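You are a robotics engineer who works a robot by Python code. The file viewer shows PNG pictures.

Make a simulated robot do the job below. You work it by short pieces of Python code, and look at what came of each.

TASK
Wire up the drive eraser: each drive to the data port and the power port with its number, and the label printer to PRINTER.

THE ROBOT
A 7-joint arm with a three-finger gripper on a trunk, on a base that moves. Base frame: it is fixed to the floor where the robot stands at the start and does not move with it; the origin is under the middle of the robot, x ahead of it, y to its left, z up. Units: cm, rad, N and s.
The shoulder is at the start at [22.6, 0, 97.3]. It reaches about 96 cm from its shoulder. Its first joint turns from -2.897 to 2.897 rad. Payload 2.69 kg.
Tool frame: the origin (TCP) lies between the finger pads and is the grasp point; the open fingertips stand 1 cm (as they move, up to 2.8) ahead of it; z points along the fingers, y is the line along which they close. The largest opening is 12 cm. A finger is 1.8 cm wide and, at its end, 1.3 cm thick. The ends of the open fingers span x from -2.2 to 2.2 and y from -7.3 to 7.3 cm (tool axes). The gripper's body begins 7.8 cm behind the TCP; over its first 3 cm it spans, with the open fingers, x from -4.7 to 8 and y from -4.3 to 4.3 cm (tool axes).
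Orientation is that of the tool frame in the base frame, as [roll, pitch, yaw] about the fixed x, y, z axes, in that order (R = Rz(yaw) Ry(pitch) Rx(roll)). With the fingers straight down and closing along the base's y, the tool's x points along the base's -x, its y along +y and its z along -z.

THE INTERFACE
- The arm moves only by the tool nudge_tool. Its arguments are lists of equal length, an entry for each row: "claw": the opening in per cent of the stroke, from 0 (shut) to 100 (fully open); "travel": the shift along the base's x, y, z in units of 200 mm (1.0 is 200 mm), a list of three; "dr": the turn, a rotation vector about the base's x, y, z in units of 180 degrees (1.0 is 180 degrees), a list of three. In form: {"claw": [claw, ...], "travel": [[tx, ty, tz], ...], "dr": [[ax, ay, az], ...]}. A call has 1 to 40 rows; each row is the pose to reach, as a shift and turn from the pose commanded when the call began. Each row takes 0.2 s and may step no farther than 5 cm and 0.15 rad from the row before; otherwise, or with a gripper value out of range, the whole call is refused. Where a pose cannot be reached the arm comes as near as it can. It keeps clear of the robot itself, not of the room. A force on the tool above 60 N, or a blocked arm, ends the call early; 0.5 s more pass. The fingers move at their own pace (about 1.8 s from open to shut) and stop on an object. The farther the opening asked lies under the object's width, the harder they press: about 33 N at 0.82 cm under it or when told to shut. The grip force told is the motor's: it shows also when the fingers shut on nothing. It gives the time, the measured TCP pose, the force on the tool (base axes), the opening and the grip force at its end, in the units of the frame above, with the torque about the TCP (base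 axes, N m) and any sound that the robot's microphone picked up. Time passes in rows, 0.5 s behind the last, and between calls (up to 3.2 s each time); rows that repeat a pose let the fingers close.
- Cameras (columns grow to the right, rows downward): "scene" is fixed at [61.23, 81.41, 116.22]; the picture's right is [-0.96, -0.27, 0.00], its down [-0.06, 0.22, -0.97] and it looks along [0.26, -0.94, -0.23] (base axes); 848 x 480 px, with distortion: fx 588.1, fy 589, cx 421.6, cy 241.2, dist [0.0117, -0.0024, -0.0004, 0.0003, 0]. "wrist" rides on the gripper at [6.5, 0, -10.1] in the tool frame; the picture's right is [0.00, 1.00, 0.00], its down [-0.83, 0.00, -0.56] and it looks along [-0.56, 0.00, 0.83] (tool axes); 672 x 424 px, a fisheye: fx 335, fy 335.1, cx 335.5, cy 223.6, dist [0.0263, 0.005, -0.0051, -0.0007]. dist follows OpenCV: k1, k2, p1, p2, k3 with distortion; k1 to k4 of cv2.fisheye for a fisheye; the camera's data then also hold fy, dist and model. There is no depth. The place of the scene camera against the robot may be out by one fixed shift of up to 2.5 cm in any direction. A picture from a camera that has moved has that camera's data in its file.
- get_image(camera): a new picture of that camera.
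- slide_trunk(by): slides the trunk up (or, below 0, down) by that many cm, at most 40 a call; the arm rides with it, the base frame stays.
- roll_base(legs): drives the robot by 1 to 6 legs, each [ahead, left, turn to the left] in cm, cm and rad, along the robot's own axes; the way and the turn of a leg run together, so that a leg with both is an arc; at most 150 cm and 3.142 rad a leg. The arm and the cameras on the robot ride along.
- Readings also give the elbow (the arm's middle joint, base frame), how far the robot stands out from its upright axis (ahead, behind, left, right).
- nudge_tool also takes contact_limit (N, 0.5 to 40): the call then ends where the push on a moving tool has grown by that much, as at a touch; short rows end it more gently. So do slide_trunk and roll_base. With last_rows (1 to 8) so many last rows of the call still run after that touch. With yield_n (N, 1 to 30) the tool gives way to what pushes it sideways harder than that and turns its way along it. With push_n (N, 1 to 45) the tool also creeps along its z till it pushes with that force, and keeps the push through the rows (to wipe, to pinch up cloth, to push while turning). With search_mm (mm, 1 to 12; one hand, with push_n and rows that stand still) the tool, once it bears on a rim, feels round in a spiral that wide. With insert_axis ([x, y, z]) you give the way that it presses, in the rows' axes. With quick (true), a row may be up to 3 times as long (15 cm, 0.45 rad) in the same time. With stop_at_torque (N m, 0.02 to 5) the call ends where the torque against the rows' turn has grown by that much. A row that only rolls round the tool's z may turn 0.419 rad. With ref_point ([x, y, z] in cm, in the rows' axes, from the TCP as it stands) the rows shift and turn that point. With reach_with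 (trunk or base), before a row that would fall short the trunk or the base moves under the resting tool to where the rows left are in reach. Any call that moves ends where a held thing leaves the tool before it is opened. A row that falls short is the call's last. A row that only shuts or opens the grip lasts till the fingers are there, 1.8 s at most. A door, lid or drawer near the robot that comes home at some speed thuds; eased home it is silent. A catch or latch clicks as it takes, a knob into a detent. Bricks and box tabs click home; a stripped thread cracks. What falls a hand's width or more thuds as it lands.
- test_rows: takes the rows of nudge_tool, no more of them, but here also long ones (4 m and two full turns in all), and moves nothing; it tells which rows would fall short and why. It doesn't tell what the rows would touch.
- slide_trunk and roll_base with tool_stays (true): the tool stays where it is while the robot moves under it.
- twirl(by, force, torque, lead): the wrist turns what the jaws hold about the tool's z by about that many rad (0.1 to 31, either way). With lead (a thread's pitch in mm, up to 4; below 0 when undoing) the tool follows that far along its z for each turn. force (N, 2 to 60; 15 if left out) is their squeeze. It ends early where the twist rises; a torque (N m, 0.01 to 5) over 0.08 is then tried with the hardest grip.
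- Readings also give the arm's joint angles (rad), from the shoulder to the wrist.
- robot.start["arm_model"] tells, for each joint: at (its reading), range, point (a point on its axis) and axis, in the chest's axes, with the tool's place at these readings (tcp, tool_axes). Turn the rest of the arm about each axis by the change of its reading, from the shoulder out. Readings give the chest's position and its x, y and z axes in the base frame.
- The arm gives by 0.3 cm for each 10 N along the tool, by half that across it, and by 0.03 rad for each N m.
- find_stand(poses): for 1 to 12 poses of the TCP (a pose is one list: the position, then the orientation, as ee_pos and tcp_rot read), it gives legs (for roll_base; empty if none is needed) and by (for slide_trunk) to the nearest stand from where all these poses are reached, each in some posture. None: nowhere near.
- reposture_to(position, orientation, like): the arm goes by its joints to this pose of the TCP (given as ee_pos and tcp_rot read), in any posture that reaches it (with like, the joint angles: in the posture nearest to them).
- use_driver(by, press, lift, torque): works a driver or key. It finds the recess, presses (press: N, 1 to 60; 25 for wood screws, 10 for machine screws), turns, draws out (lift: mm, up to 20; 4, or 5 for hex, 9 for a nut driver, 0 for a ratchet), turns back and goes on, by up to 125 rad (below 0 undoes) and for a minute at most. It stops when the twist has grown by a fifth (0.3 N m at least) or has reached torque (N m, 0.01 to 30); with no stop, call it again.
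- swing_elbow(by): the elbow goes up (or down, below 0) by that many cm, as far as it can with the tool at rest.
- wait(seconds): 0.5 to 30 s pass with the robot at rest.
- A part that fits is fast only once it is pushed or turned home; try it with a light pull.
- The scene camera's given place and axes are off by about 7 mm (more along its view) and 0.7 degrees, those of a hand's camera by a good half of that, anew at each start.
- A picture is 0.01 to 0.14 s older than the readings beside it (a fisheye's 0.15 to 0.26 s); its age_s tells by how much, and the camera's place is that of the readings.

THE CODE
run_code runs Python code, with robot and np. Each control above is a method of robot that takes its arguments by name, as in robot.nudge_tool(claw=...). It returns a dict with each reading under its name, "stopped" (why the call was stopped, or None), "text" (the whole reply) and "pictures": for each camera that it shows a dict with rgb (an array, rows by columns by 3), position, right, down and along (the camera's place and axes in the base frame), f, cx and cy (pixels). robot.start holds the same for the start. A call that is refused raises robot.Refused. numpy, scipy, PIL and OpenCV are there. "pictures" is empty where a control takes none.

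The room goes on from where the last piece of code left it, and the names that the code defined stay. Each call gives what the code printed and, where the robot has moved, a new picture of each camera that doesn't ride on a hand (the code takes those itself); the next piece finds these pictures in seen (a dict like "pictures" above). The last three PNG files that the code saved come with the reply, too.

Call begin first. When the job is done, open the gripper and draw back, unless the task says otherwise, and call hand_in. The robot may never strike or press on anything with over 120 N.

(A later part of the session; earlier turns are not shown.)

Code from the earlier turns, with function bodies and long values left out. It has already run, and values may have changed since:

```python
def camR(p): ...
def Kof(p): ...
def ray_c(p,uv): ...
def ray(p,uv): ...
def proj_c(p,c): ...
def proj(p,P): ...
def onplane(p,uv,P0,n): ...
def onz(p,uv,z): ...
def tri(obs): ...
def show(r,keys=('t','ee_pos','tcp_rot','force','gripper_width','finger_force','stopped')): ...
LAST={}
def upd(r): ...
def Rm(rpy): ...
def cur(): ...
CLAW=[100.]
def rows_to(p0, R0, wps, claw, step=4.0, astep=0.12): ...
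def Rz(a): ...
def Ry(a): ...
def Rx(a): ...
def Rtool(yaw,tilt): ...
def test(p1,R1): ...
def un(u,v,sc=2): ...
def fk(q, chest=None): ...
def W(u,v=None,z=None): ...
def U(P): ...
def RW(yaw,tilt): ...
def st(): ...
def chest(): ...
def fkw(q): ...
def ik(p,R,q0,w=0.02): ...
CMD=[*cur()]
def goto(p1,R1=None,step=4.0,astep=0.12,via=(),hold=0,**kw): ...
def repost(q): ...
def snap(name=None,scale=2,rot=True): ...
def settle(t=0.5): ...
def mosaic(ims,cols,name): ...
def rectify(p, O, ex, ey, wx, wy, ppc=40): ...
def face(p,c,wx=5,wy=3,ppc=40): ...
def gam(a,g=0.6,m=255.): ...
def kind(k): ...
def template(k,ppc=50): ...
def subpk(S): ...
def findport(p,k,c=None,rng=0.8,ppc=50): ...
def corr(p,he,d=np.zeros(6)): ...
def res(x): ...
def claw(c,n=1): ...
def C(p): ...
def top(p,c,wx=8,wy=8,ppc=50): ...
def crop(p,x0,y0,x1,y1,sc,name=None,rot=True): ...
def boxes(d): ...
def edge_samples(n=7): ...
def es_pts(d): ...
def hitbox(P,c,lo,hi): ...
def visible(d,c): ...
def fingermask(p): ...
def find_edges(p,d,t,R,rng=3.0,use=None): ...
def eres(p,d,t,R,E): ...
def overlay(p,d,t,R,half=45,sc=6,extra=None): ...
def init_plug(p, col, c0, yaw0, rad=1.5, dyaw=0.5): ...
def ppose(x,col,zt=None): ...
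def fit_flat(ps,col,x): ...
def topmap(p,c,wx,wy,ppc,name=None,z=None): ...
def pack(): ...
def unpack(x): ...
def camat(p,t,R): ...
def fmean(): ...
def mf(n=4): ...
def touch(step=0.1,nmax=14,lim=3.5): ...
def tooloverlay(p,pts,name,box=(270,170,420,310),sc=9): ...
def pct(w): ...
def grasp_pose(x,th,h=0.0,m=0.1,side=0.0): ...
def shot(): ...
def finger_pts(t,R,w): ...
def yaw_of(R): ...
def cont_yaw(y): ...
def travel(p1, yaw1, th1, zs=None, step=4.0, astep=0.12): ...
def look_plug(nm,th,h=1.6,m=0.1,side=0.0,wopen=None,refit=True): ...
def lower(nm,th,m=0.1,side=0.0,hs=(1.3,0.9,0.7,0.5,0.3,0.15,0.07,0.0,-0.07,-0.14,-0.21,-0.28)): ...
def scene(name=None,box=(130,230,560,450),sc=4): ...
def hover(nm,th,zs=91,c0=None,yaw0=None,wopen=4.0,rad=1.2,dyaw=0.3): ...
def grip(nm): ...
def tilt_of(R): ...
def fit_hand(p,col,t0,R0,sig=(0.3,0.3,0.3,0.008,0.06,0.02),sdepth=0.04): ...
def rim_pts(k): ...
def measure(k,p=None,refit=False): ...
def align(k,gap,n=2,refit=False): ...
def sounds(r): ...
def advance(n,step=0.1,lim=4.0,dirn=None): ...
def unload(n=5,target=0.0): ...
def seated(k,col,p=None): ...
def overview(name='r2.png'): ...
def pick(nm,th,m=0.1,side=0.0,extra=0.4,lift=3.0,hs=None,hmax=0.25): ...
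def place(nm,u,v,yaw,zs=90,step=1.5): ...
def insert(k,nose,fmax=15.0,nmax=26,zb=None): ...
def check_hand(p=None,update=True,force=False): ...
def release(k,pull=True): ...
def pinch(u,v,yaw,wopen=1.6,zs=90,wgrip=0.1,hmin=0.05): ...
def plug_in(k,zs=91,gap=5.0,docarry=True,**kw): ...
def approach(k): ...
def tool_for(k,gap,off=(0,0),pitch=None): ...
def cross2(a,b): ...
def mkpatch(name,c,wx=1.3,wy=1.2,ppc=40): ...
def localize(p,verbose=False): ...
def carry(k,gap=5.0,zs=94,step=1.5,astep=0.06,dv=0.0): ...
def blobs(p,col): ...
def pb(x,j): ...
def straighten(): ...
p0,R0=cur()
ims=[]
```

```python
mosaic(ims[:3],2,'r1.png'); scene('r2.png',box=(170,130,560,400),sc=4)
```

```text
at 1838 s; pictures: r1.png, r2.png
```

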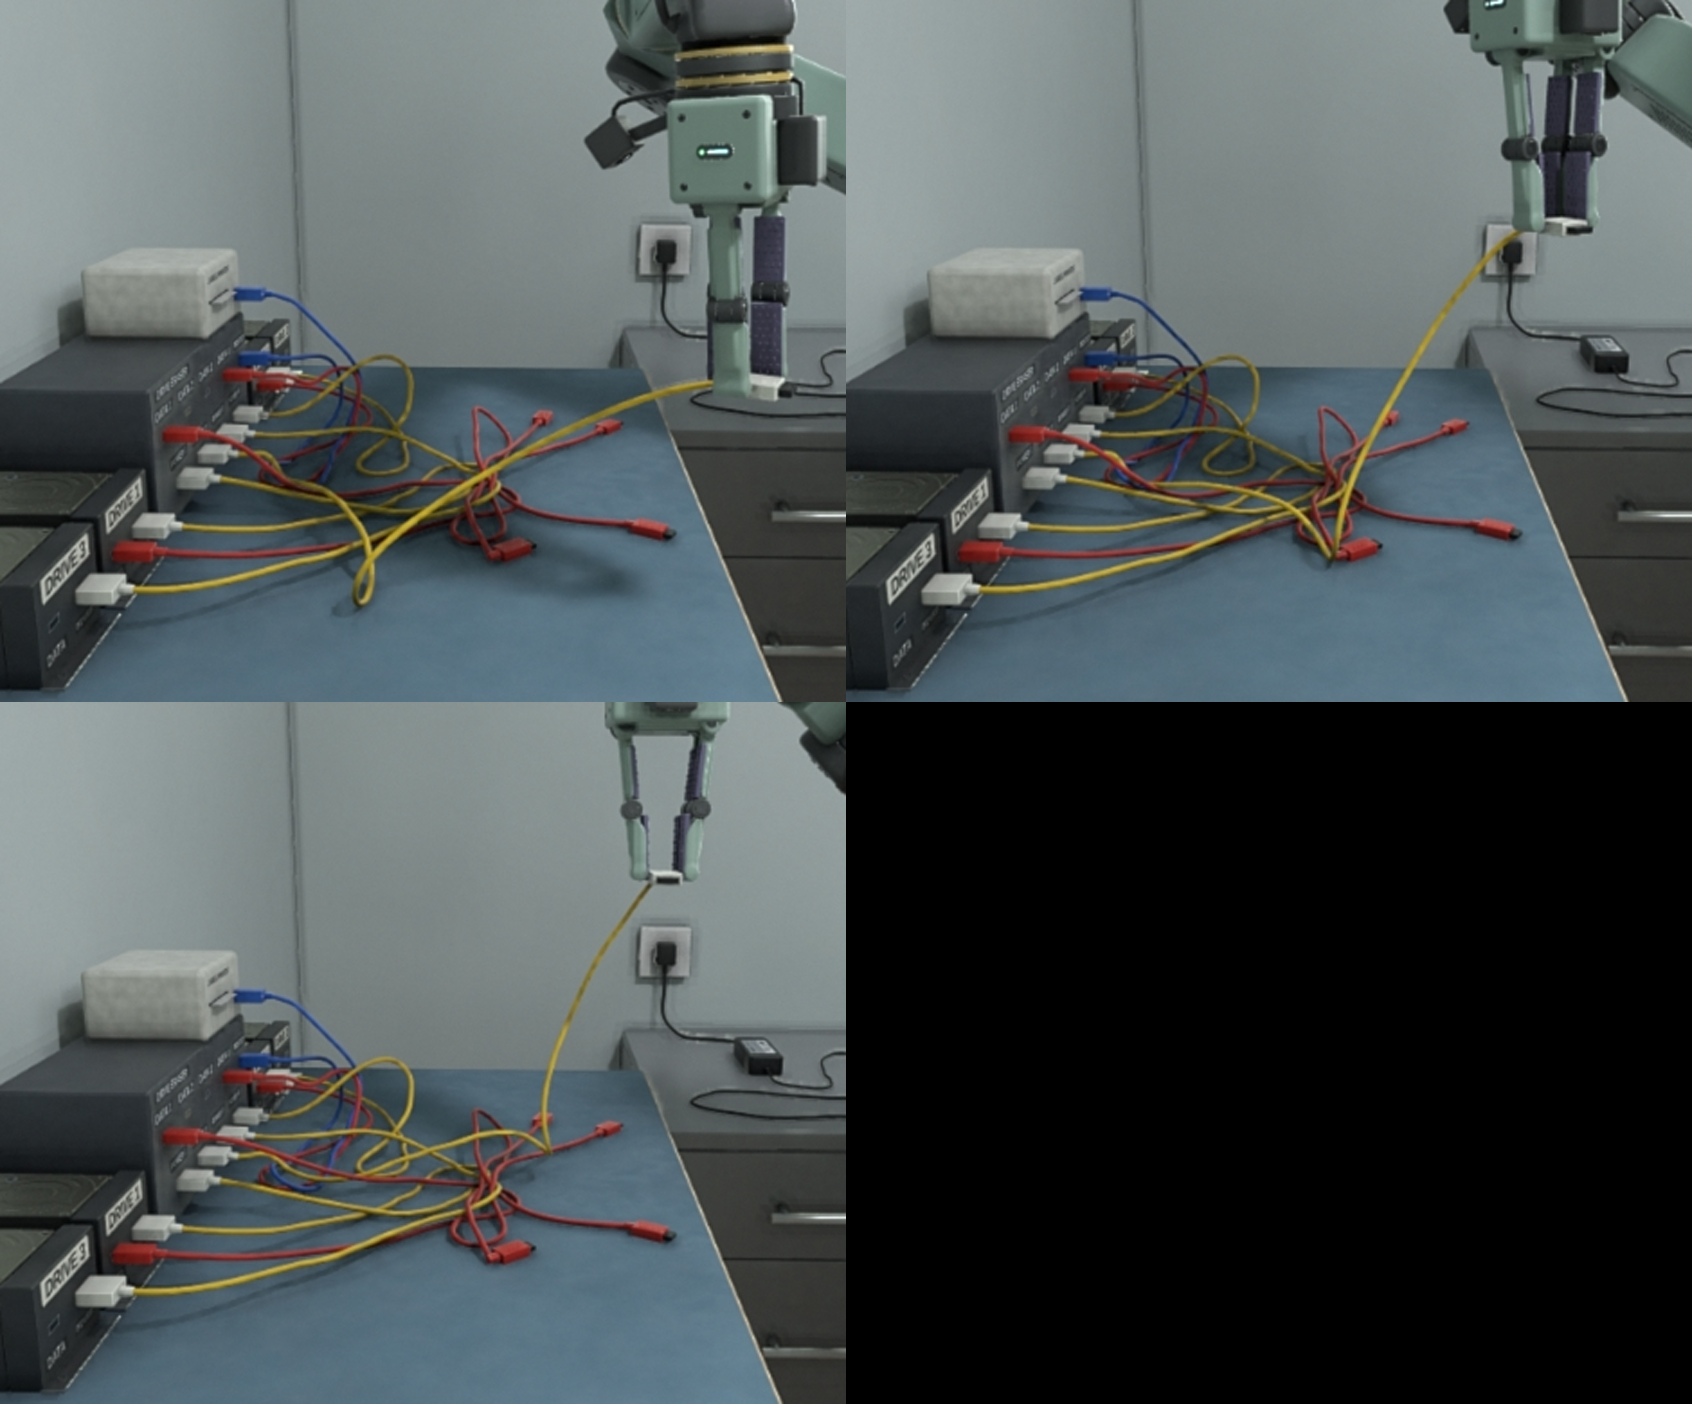

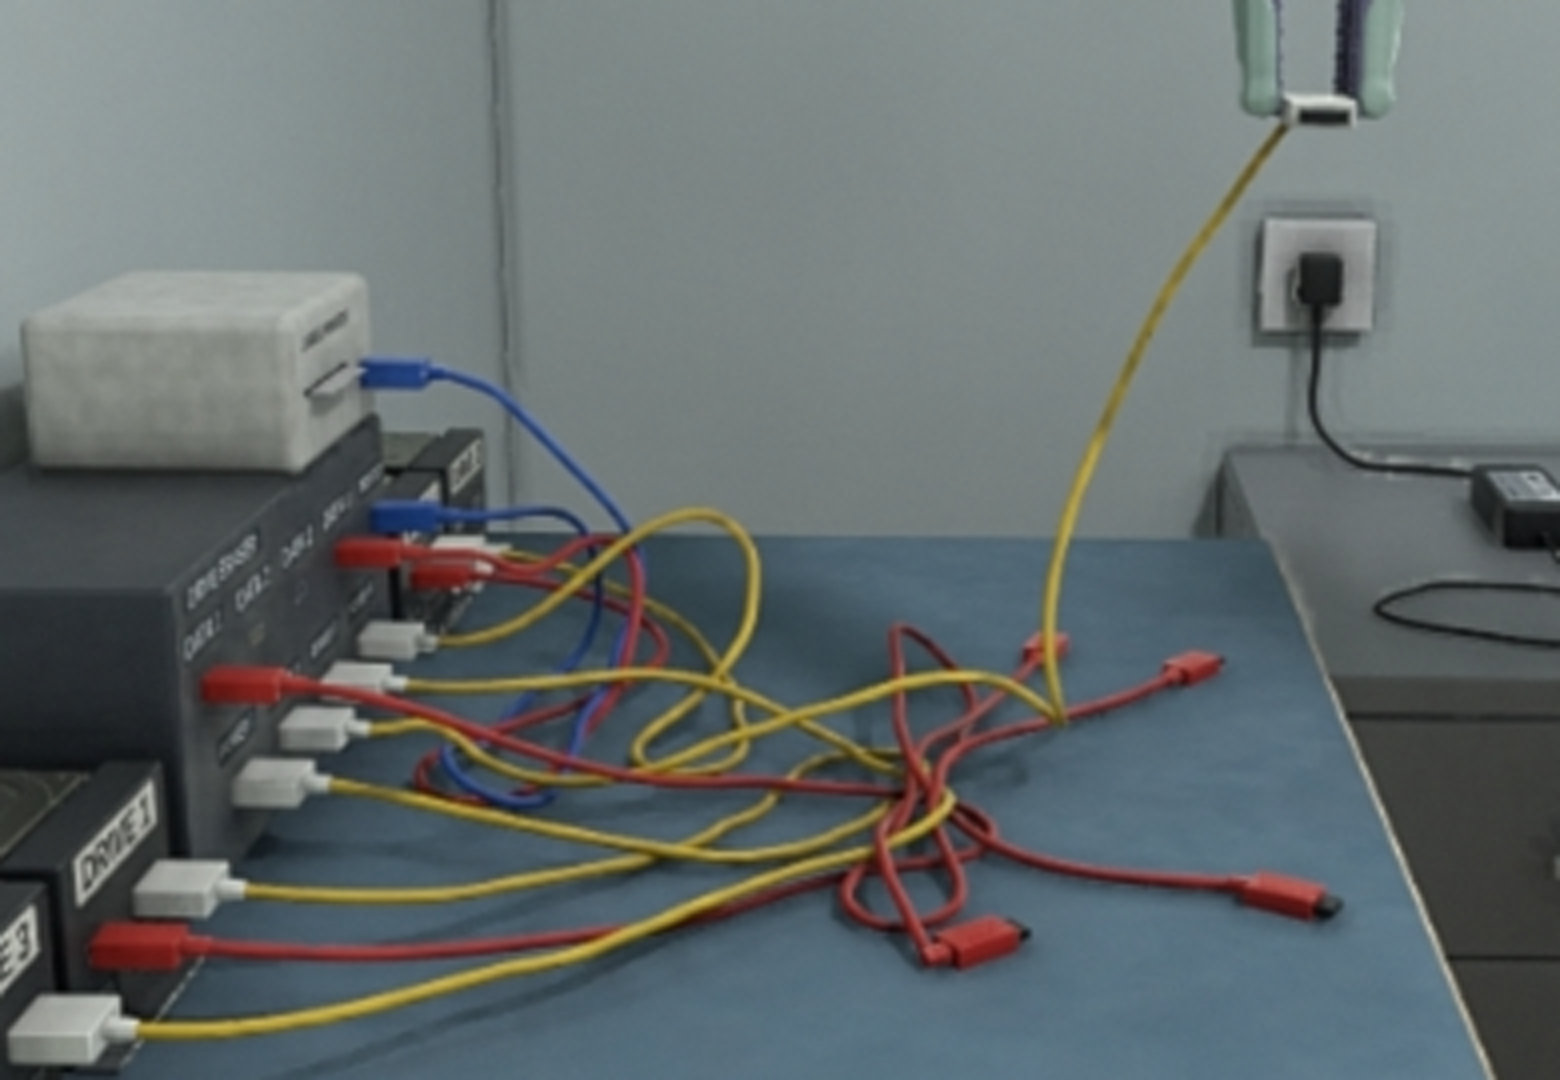

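```python
ims=[]
print(LAST.get('chest'), [k for k in LAST])
r=upd(robot.slide_trunk(by=10)); CMD[:]=cur(); st(); print(mf())
ims.append(crop(scene(),130,60,600,450,1.8,rot=False))
for p,y in [(W(76,-32,119),0.9),(W(86,-46,117),0.2)]:
    r=goto(p,RW(y,0.07),step=1.0,astep=0.05); print(mf()); 
    pp=scene(); ims.append(crop(pp,130,60,600,450,1.8,rot=False))
    if r['stopped'] or 'out of reach' in r['text']: break
st(); check_hand(); mosaic(ims,2,'r1.png')
```

```text
None ['stopped', 'text', 't', 'ee_pos', 'tcp_rot', 'force', 'mean force', 'moment', 'gripper_width', 'finger_force', 'joint angles', 'elbow', 'trunk travel left (down, up)', 'robot x, y, heading', 'stands out', 'chest position', 'chest axes', 'stops so far', 'pictures']
uvz [ 71.134 -16.208 109.79 ] yaw 1.602 tilt 0.072 roll 0.009 F [ 0.412 -0.009 -0.5  ] w 2.19 ff 30.1 q [ 1.48  1.91 -0.86  2.1   2.33 -1.89 -0.69] stop None
  !! out of reach, approached as far as the arm can: row 1
[-0.01   0.189 -0.14 ]
t: 1843.0
ee_pos: [77.65, -4.1, 114.95]
tcp_rot: [-3.14, 0.077, -1.645]
force: [-0.3, 0.4, -0.4]
moment: [0.04, -0.02, 0.01]
gripper_width: 2.19
finger_force: 30.2
joint angles: [1.56, 1.958, -0.862, 1.847, 2.26, -2.005, -0.595]
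elbow: [55.77, -27.49, 119.5]
out of reach, approached as far as the arm can: row 11 (row 11: the arm would meet the robot's body; short by 1.0 cm and 0.035 rad)
joints allow a turn about the tool's z of: [0.0, -2.269]
trunk travel left (down, up): [-61.3, 0.0]
robot x, y, heading: [22.38, -3.68, 0.276]
stands out: [57.8, 30.6, 30.6, 39.9]
chest position: [34.29, 0.08, 103.72]
chest axes: [[0.9614, 0.275, 0.0], [-0.275, 0.9614, 0.0], [0.0, 0.0, 1.0]]
stops so far: 1
[ 0.127 -0.066 -0.29 ]
uvz [ 73.819 -24.437 114.96 ] yaw 1.230 tilt 0.077 roll -0.002 F [ 0.044  0.921 -0.1  ] w 2.19 ff 30.2 q [ 1.56  1.96 -0.86  1.85  2.26 -2.   -0.6 ] stop None
in hand shift [ 0.041  0.015 -0.072] rot [-0.003  0.038  0.003] res 0.13 n 39 edges 0.0 -0.1
at 1844 s; pictures: scene, r1.png
```

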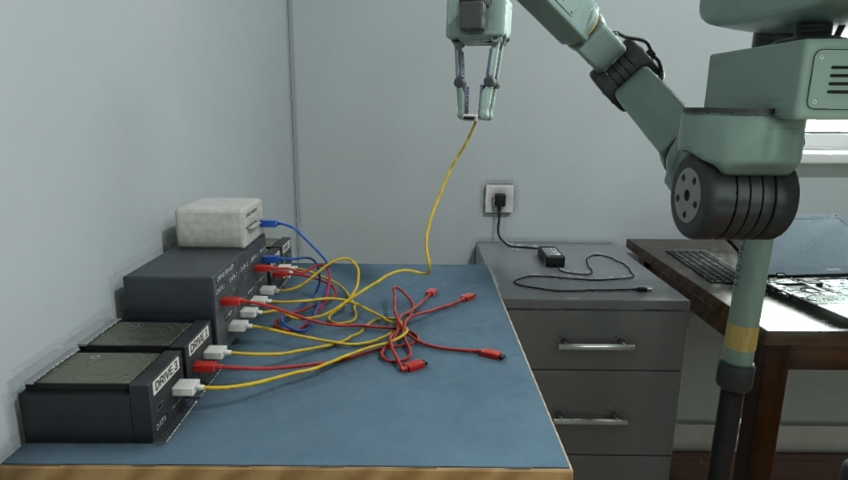

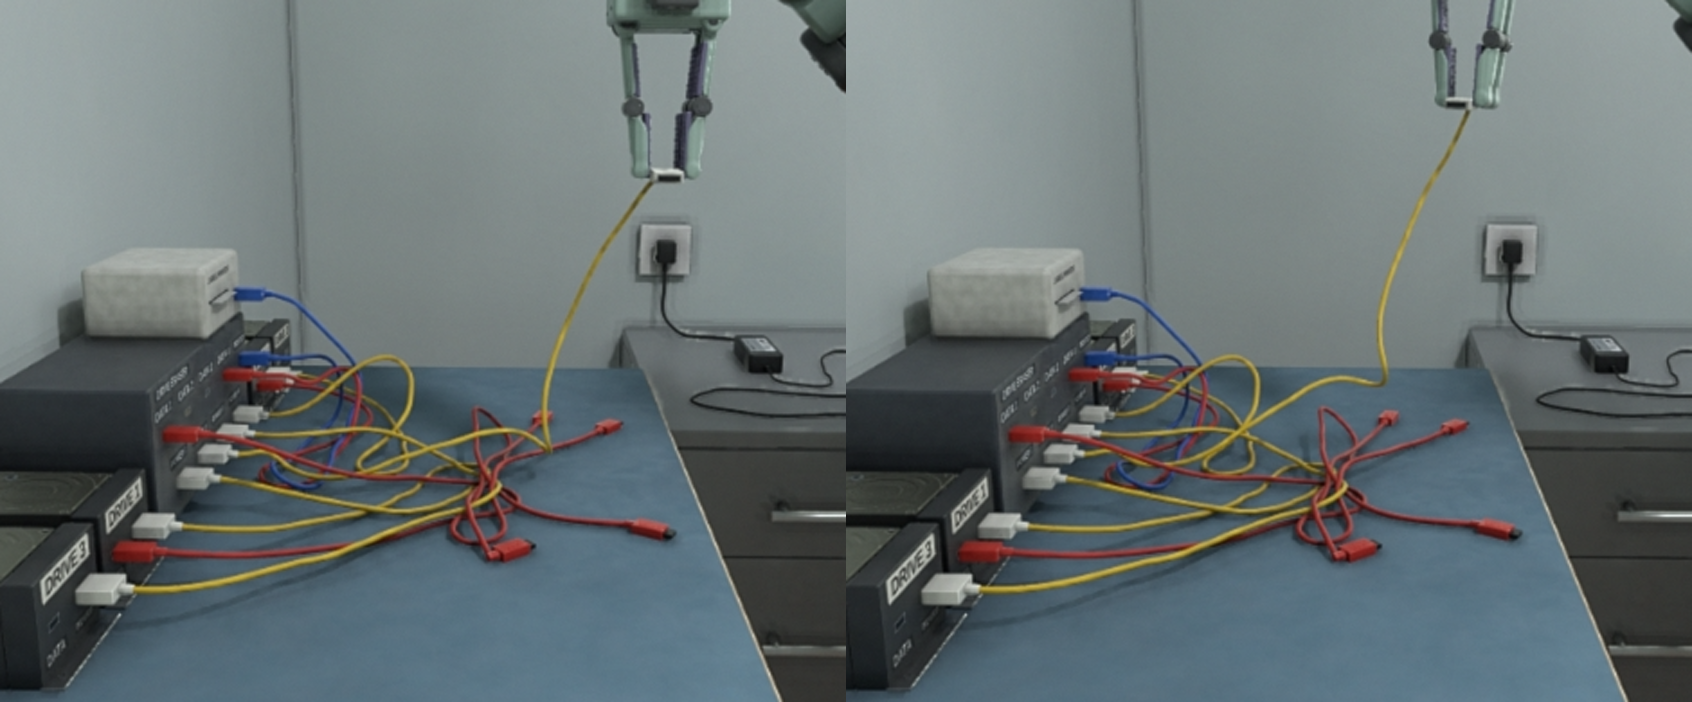

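```python
ims=[]
for p,y in [(W(76,-36,112),0.8),(W(84,-50,111),0.2)]:
    print(test(p,RW(y,0.07))[:200])
    r=goto(p,RW(y,0.07),step=1.0,astep=0.05); print(mf()); 
    pp=scene(); ims.append(crop(pp,130,60,600,450,1.8,rot=False))
    if r['stopped'] or 'out of reach' in r['text']: break
st(); check_hand(); mosaic(ims,2,'r1.png')
```

```text
every row is in reach
[0.219 0.231 0.14 ]
every row is in reach
[ 0.251  0.274 -0.18 ]
uvz [ 84.069 -49.859 110.99 ] yaw 0.203 tilt 0.068 roll -0.003 F [ 0.693  0.64  -0.4  ] w 2.19 ff 29.8 q [ 1.43  1.98 -1.28  1.11  1.86 -1.93 -0.38] stop None
in hand shift [-0.01   0.009 -0.013] rot [-0.     0.049  0.004] res 0.11 n 32 edges 0.1 -0.9
at 1854 s; pictures: scene, r1.png
```

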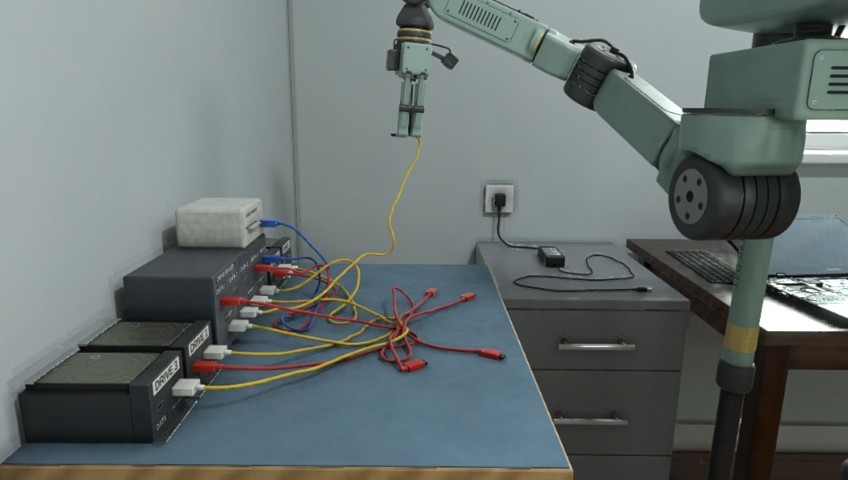

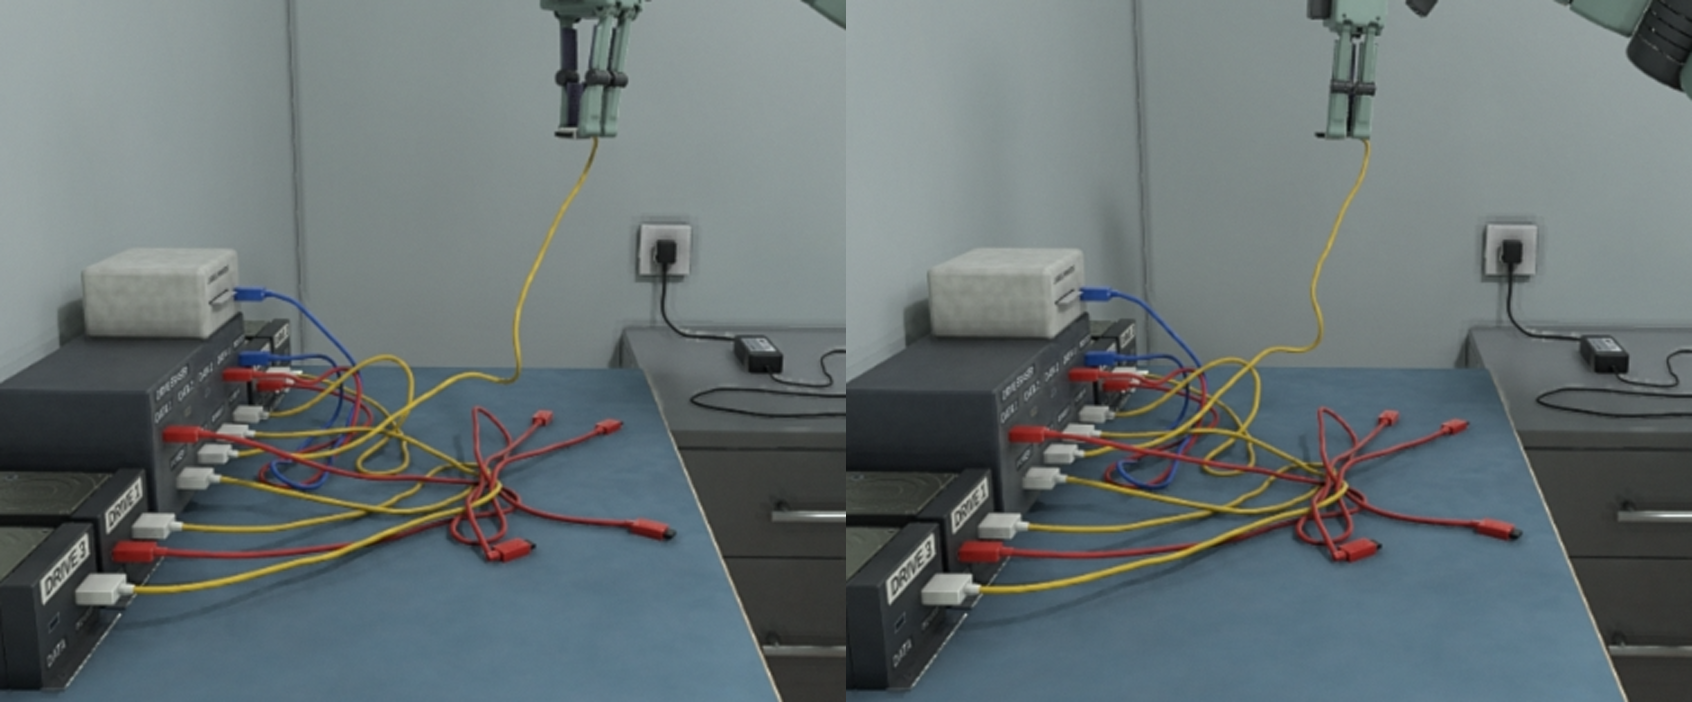

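```python
r=upd(robot.roll_base(legs=[[5,0,0]])); CMD[:]=cur(); st(); print(r['robot x, y, heading'],r['stopped'])
ims=[]
for p,y in [(W(86,-50,100),0.1),(W(86,-50,92),0.0),(W(93,-50,89),0.0)]:
    r=goto(p,RW(y,0.07),step=1.0,astep=0.05); print(mf()); 
    pp=scene(); ims.append(crop(pp,170,150,500,380,2.6,rot=False))
    if r['stopped'] or 'out of reach' in r['text']: break
st(); check_hand(); mosaic(ims,2,'r1.png'); snap('r2.png'); print(test(*tool_for('D2p',-1.0)))
```

```text
uvz [ 88.938 -49.873 110.97 ] yaw 0.203 tilt 0.068 roll -0.003 F [-0.535 -0.061 -0.2  ] w 2.19 ff 30.2 q [ 1.43  1.98 -1.28  1.12  1.86 -1.93 -0.38] stop None
[26.53, -2.44, 0.282] None
[ 0.108  0.053 -0.1  ]
[ 0.072 -0.04  -0.22 ]
[-0.149  0.061 -0.01 ]
uvz [ 92.869 -50.055  89.09 ] yaw 0.001 tilt 0.067 roll 0.002 F [-0.203 -1.5    0.5  ] w 2.19 ff 30.0 q [ 1.45  1.68 -1.48  1.36  1.67 -1.62 -0.08] stop None
in hand shift [-0.013  0.006 -0.01 ] rot [0.001 0.049 0.008] res 0.15 n 27 edges 0.1 -0.9 
every row is in reach
at 1865 s; pictures: scene, r1.png, r2.png
```

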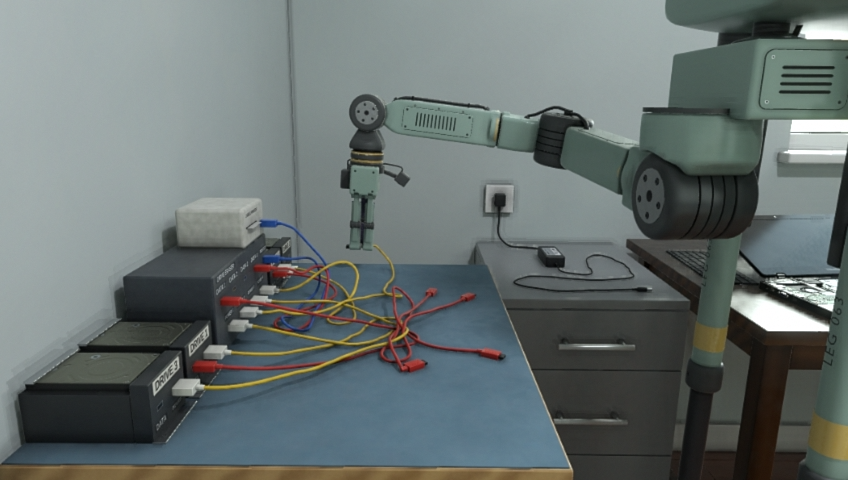

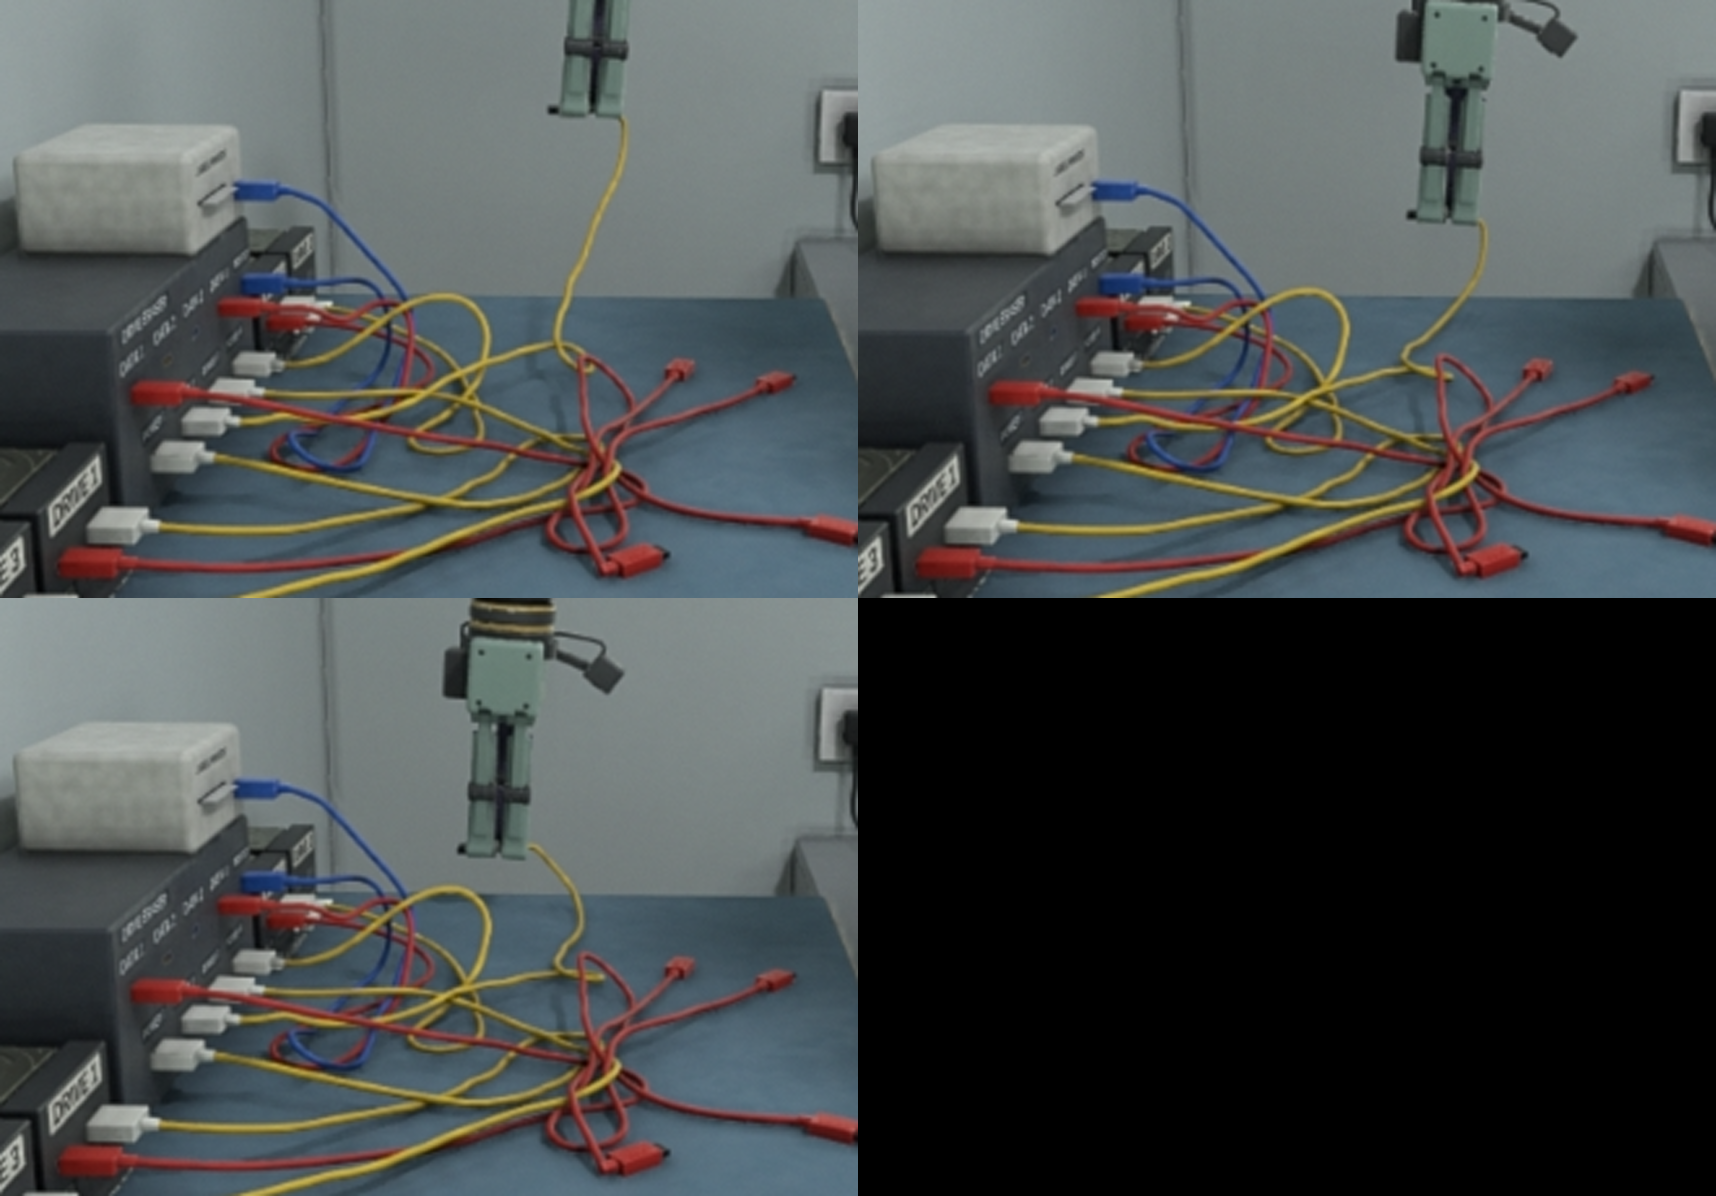

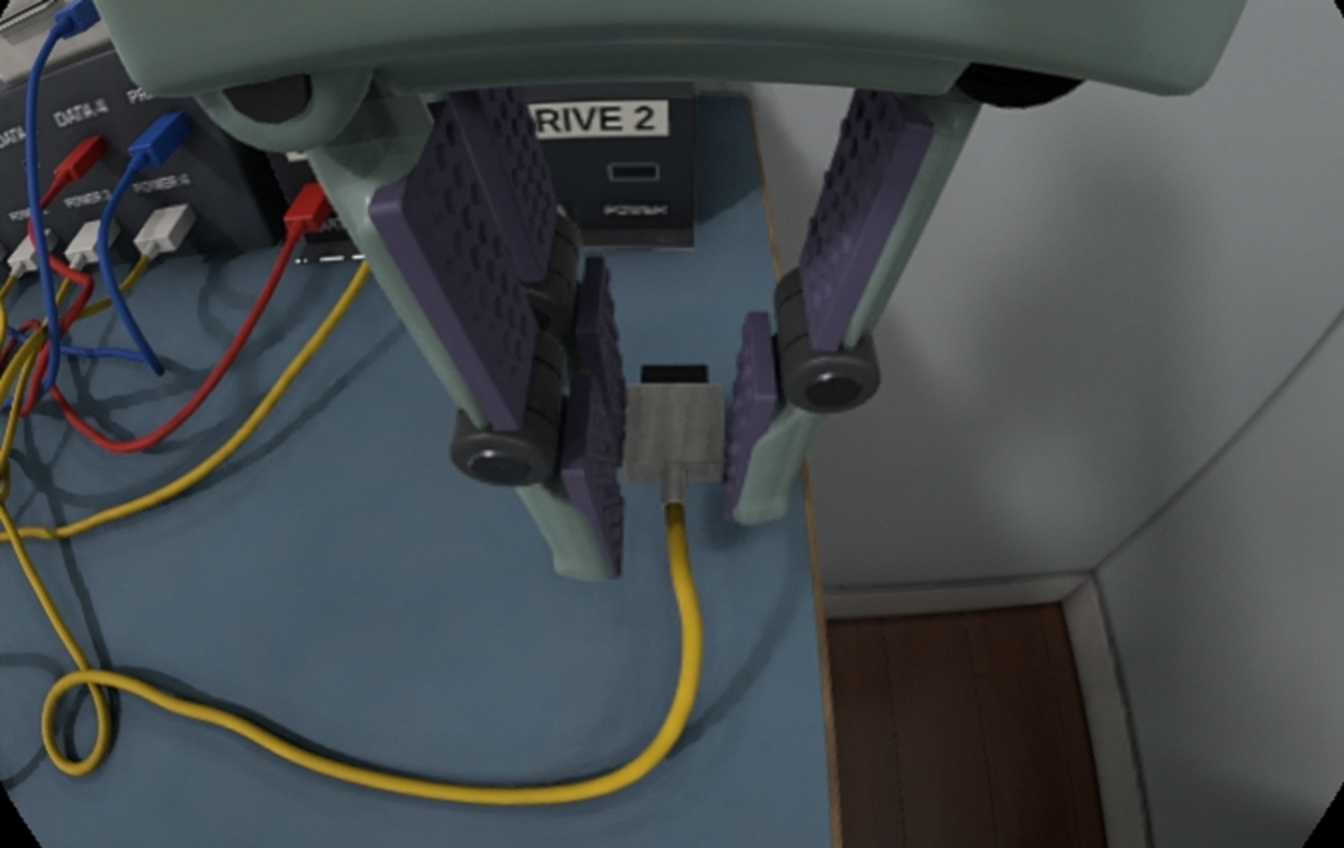

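```python
carry('D2p',gap=4.0,zs=89,step=0.9)
a=check_hand(); nose,ang,b,_=measure('D2p')
p=shot(); q,t,R,ks=localize(p,True); print(ks)
goto(*tool_for('D2p',2.2),step=0.6); nose,ang,c_,_=measure('D2p')
mosaic([a,b,c_],2,'r1.png')
```

```text
uvz [ 99.842 -48.209  88.99 ] yaw -0.007 tilt 0.073 roll 0.003 F [-0.149 -0.167 -0.8  ] w 2.19 ff 30.1 q [ 1.25  1.68 -1.49  1.14  1.64 -1.62 -0.08] stop None
F [ 0.108 -0.175 -0.25 ]
uvz [ 99.89  -48.263  87.55 ] yaw -0.007 tilt 0.073 roll 0.001 F [-0.465 -0.184 -0.8  ] w 2.19 ff 30.2 q [ 1.26  1.66 -1.49  1.15  1.62 -1.6  -0.08] stop None
in hand shift [ 0.028 -0.002  0.049] rot [-0.001 -0.13  -0.   ] res 0.15 n 29 edges 0.1 -0.4 
  loc D2p tD2p d [-0.084  0.006 -0.056] res 0.6
  nose-port [-4.073  0.029  0.073] ang [ 0.003 -0.002 -0.009] tool-cmd [-0.079  0.036  0.065]
  loc D2p tD2p d [-0.087  0.005 -0.056] res 0.7
['D2p', 'tD2p']
  loc D2p tD4d tD4p tD2p d [-0.109 -0.126  0.05 ] res 1.1
  nose-port [-2.29   0.083  0.055] ang [ 0.002  0.001 -0.002] tool-cmd [-0.088  0.087  0.058]
at 1872 s; pictures: scene, r1.png
```

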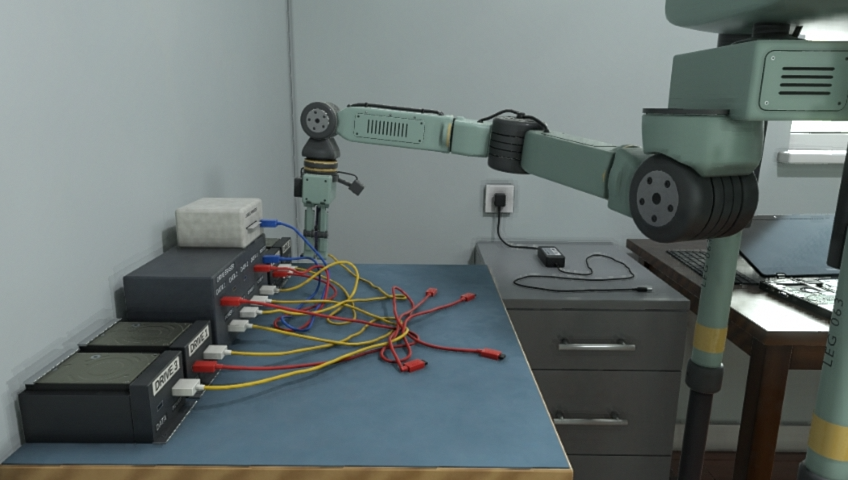

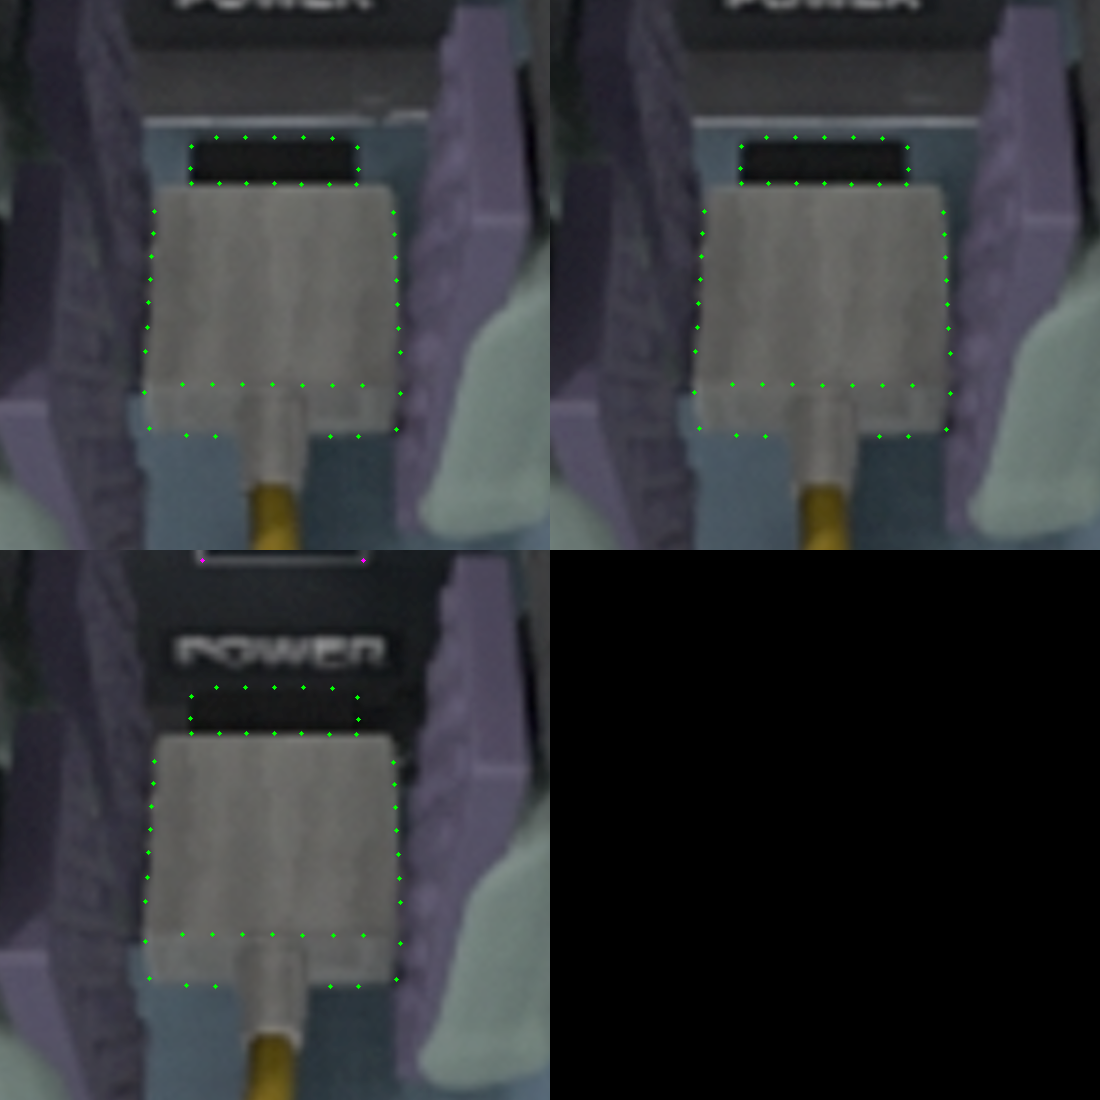

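```python
ok=plug_in('D2p',docarry=False); print(ok)
```

```text
in hand shift [-0.018 -0.01   0.006] rot [-0.001  0.037 -0.   ] res 0.11 n 24 edges 0.1 -0.5 
in hand shift [-0.03  -0.007  0.012] rot [0.    0.053 0.004] res 0.06 n 30 edges 0.1 -0.4 
  loc D2p tD4d tD4p tD2p d [-0.261 -0.047 -0.008] res 1.2
  nose-port [-1.71   0.072 -0.035] ang [ 0.     0.002 -0.003] tool-cmd [-0.106  0.079 -0.029]
  loc D2p tD4d tD4p tD2p d [-0.097  0.006  0.035] res 1.2
  nose-port [-1.002 -0.016  0.051] ang [ 0.002  0.001 -0.001] tool-cmd [-0.106  0.061  0.024]
  loc tD4d tD4p tD2p d [-0.135  0.027 -0.033] res 0.9
  nose-port [-0.333  0.014  0.024] ang [ 0.003  0.002 -0.   ] tool-cmd [-0.083  0.069  0.057]
  loc tD4d tD4p tD2p d [-0.01   0.037  0.057] res 1.1
  nose-port [-0.267 -0.014 -0.023] ang [-0.007 -0.006 -0.003] tool-cmd [-0.164  0.08   0.013]
-0.28:(-0.1 0.2 0.3) -0.03:(-0.1 -0.4 -0.5) 0.05:(-1.1 0.2 -0.1) 0.07:(-2.1 0.3 -2.0) 0.11:(-3.2 0.2 -1.0) 0.12:(-3.1 0.3 -1.0) 0.16:(-5.7 0.8 0.8) 0.17:(-6.4 1.3 0.6) 0.23:(-7.8 1.9 0.7) 0.36:(-8.2 0.3 0.6) 0.38:(-9.1 1.1 0.7) 0.43:(-10.6 1.7 0.8) 0.45:(-10.9 0.1 1.1) 0.45:(-11.3 -0.1 0.8) 0.76:(-8.8 0.1 -0.7) 0.79:(-9.1 -0.2 -0.6)['heard: snap'] 0.81:(-9.1 -0.4 -0.9) 0.85:(-9.9 -0.2 0.6) 0.93:(-14.0 0.5 1.1)
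SNAP
  loc tD4d tD4p tD2p d [-0.102 -0.023  0.071] res 1.2
  nose-port [ 0.863  0.005 -0.045] ang [-0.006  0.009  0.005] tool-cmd [-0.518 -0.039  0.114]
unloaded [-0.474  0.161 -0.37 ]
pull [ 2.463 -1.192  0.09 ] moved -0.01 []
re-pressed [-10.163   1.959   2.16 ] unloaded [-2.809  0.001  0.37 ]
uvz [102.974 -48.204  90.59 ] yaw 0.007 tilt 0.076 roll -0.007 F [-0.289  0.079 -0.1  ] w 2.8 ff 0.0 q [ 1.14  1.71 -1.5   0.97  1.65 -1.63 -0.15] stop None
  loc tD4d tD4p tD2p d [-0.103 -0.021 -0.017] res 1.1
D2p body front vs face (u,v) [0.038 0.018] n 31
True
at 1932 s; pictures: scene, r1.png
```

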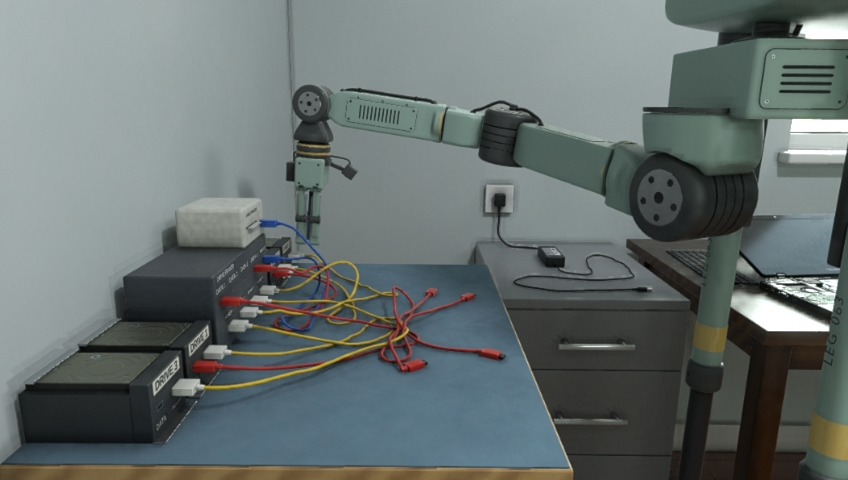

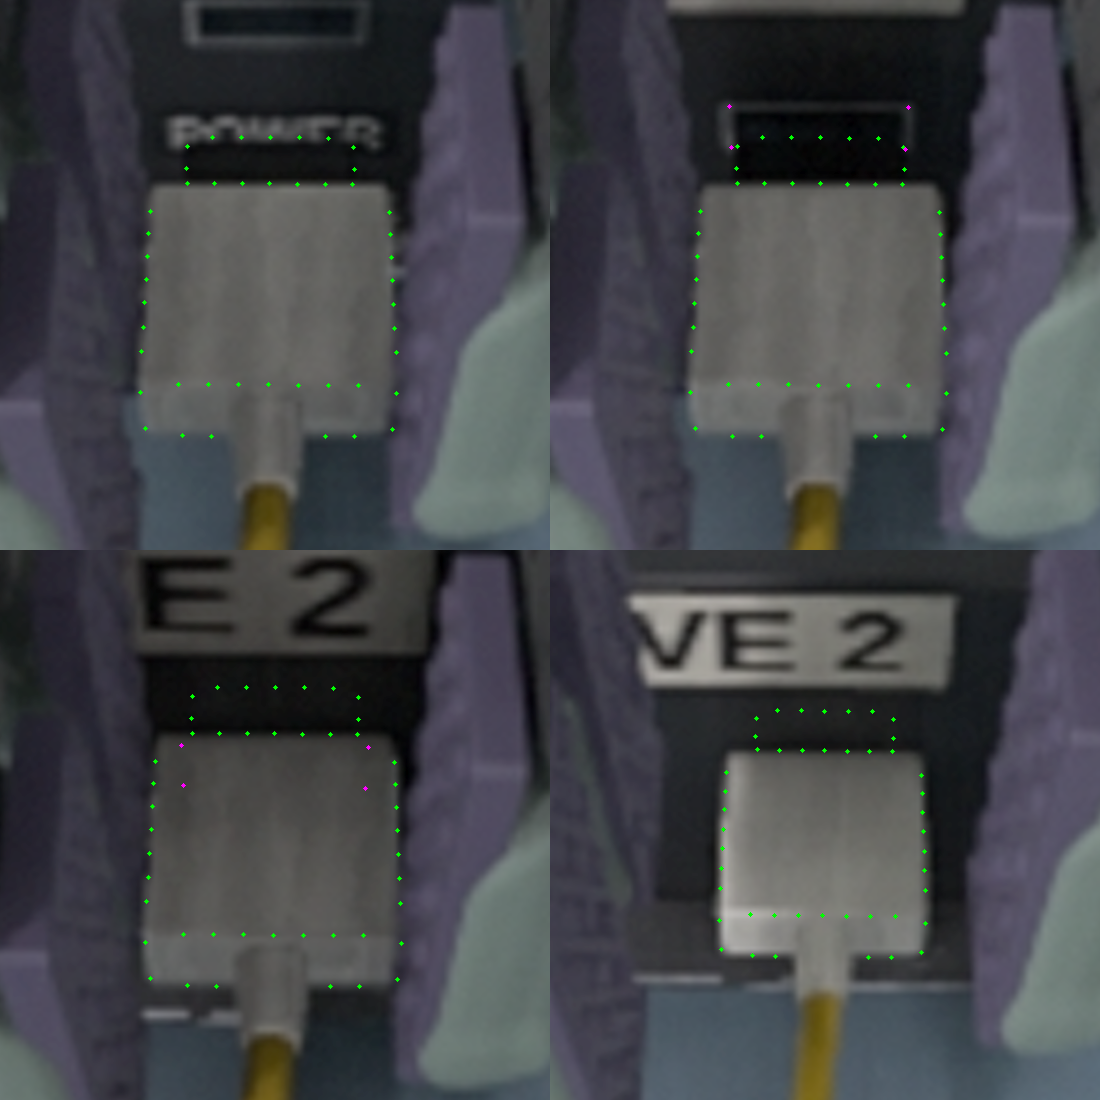

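```python
ps=overview('r2.png'); st()
```

```text
uvz [ 84.138 -31.818 103.05 ] yaw 0.001 tilt -0.080 roll -0.001 F [ 0.219  0.044 -0.3  ] w 11.95 ff 0.1 q [ 1.53  1.9  -1.22  1.81  2.02 -1.89  0.41] stop None
at 1941 s; pictures: scene, r2.png
```

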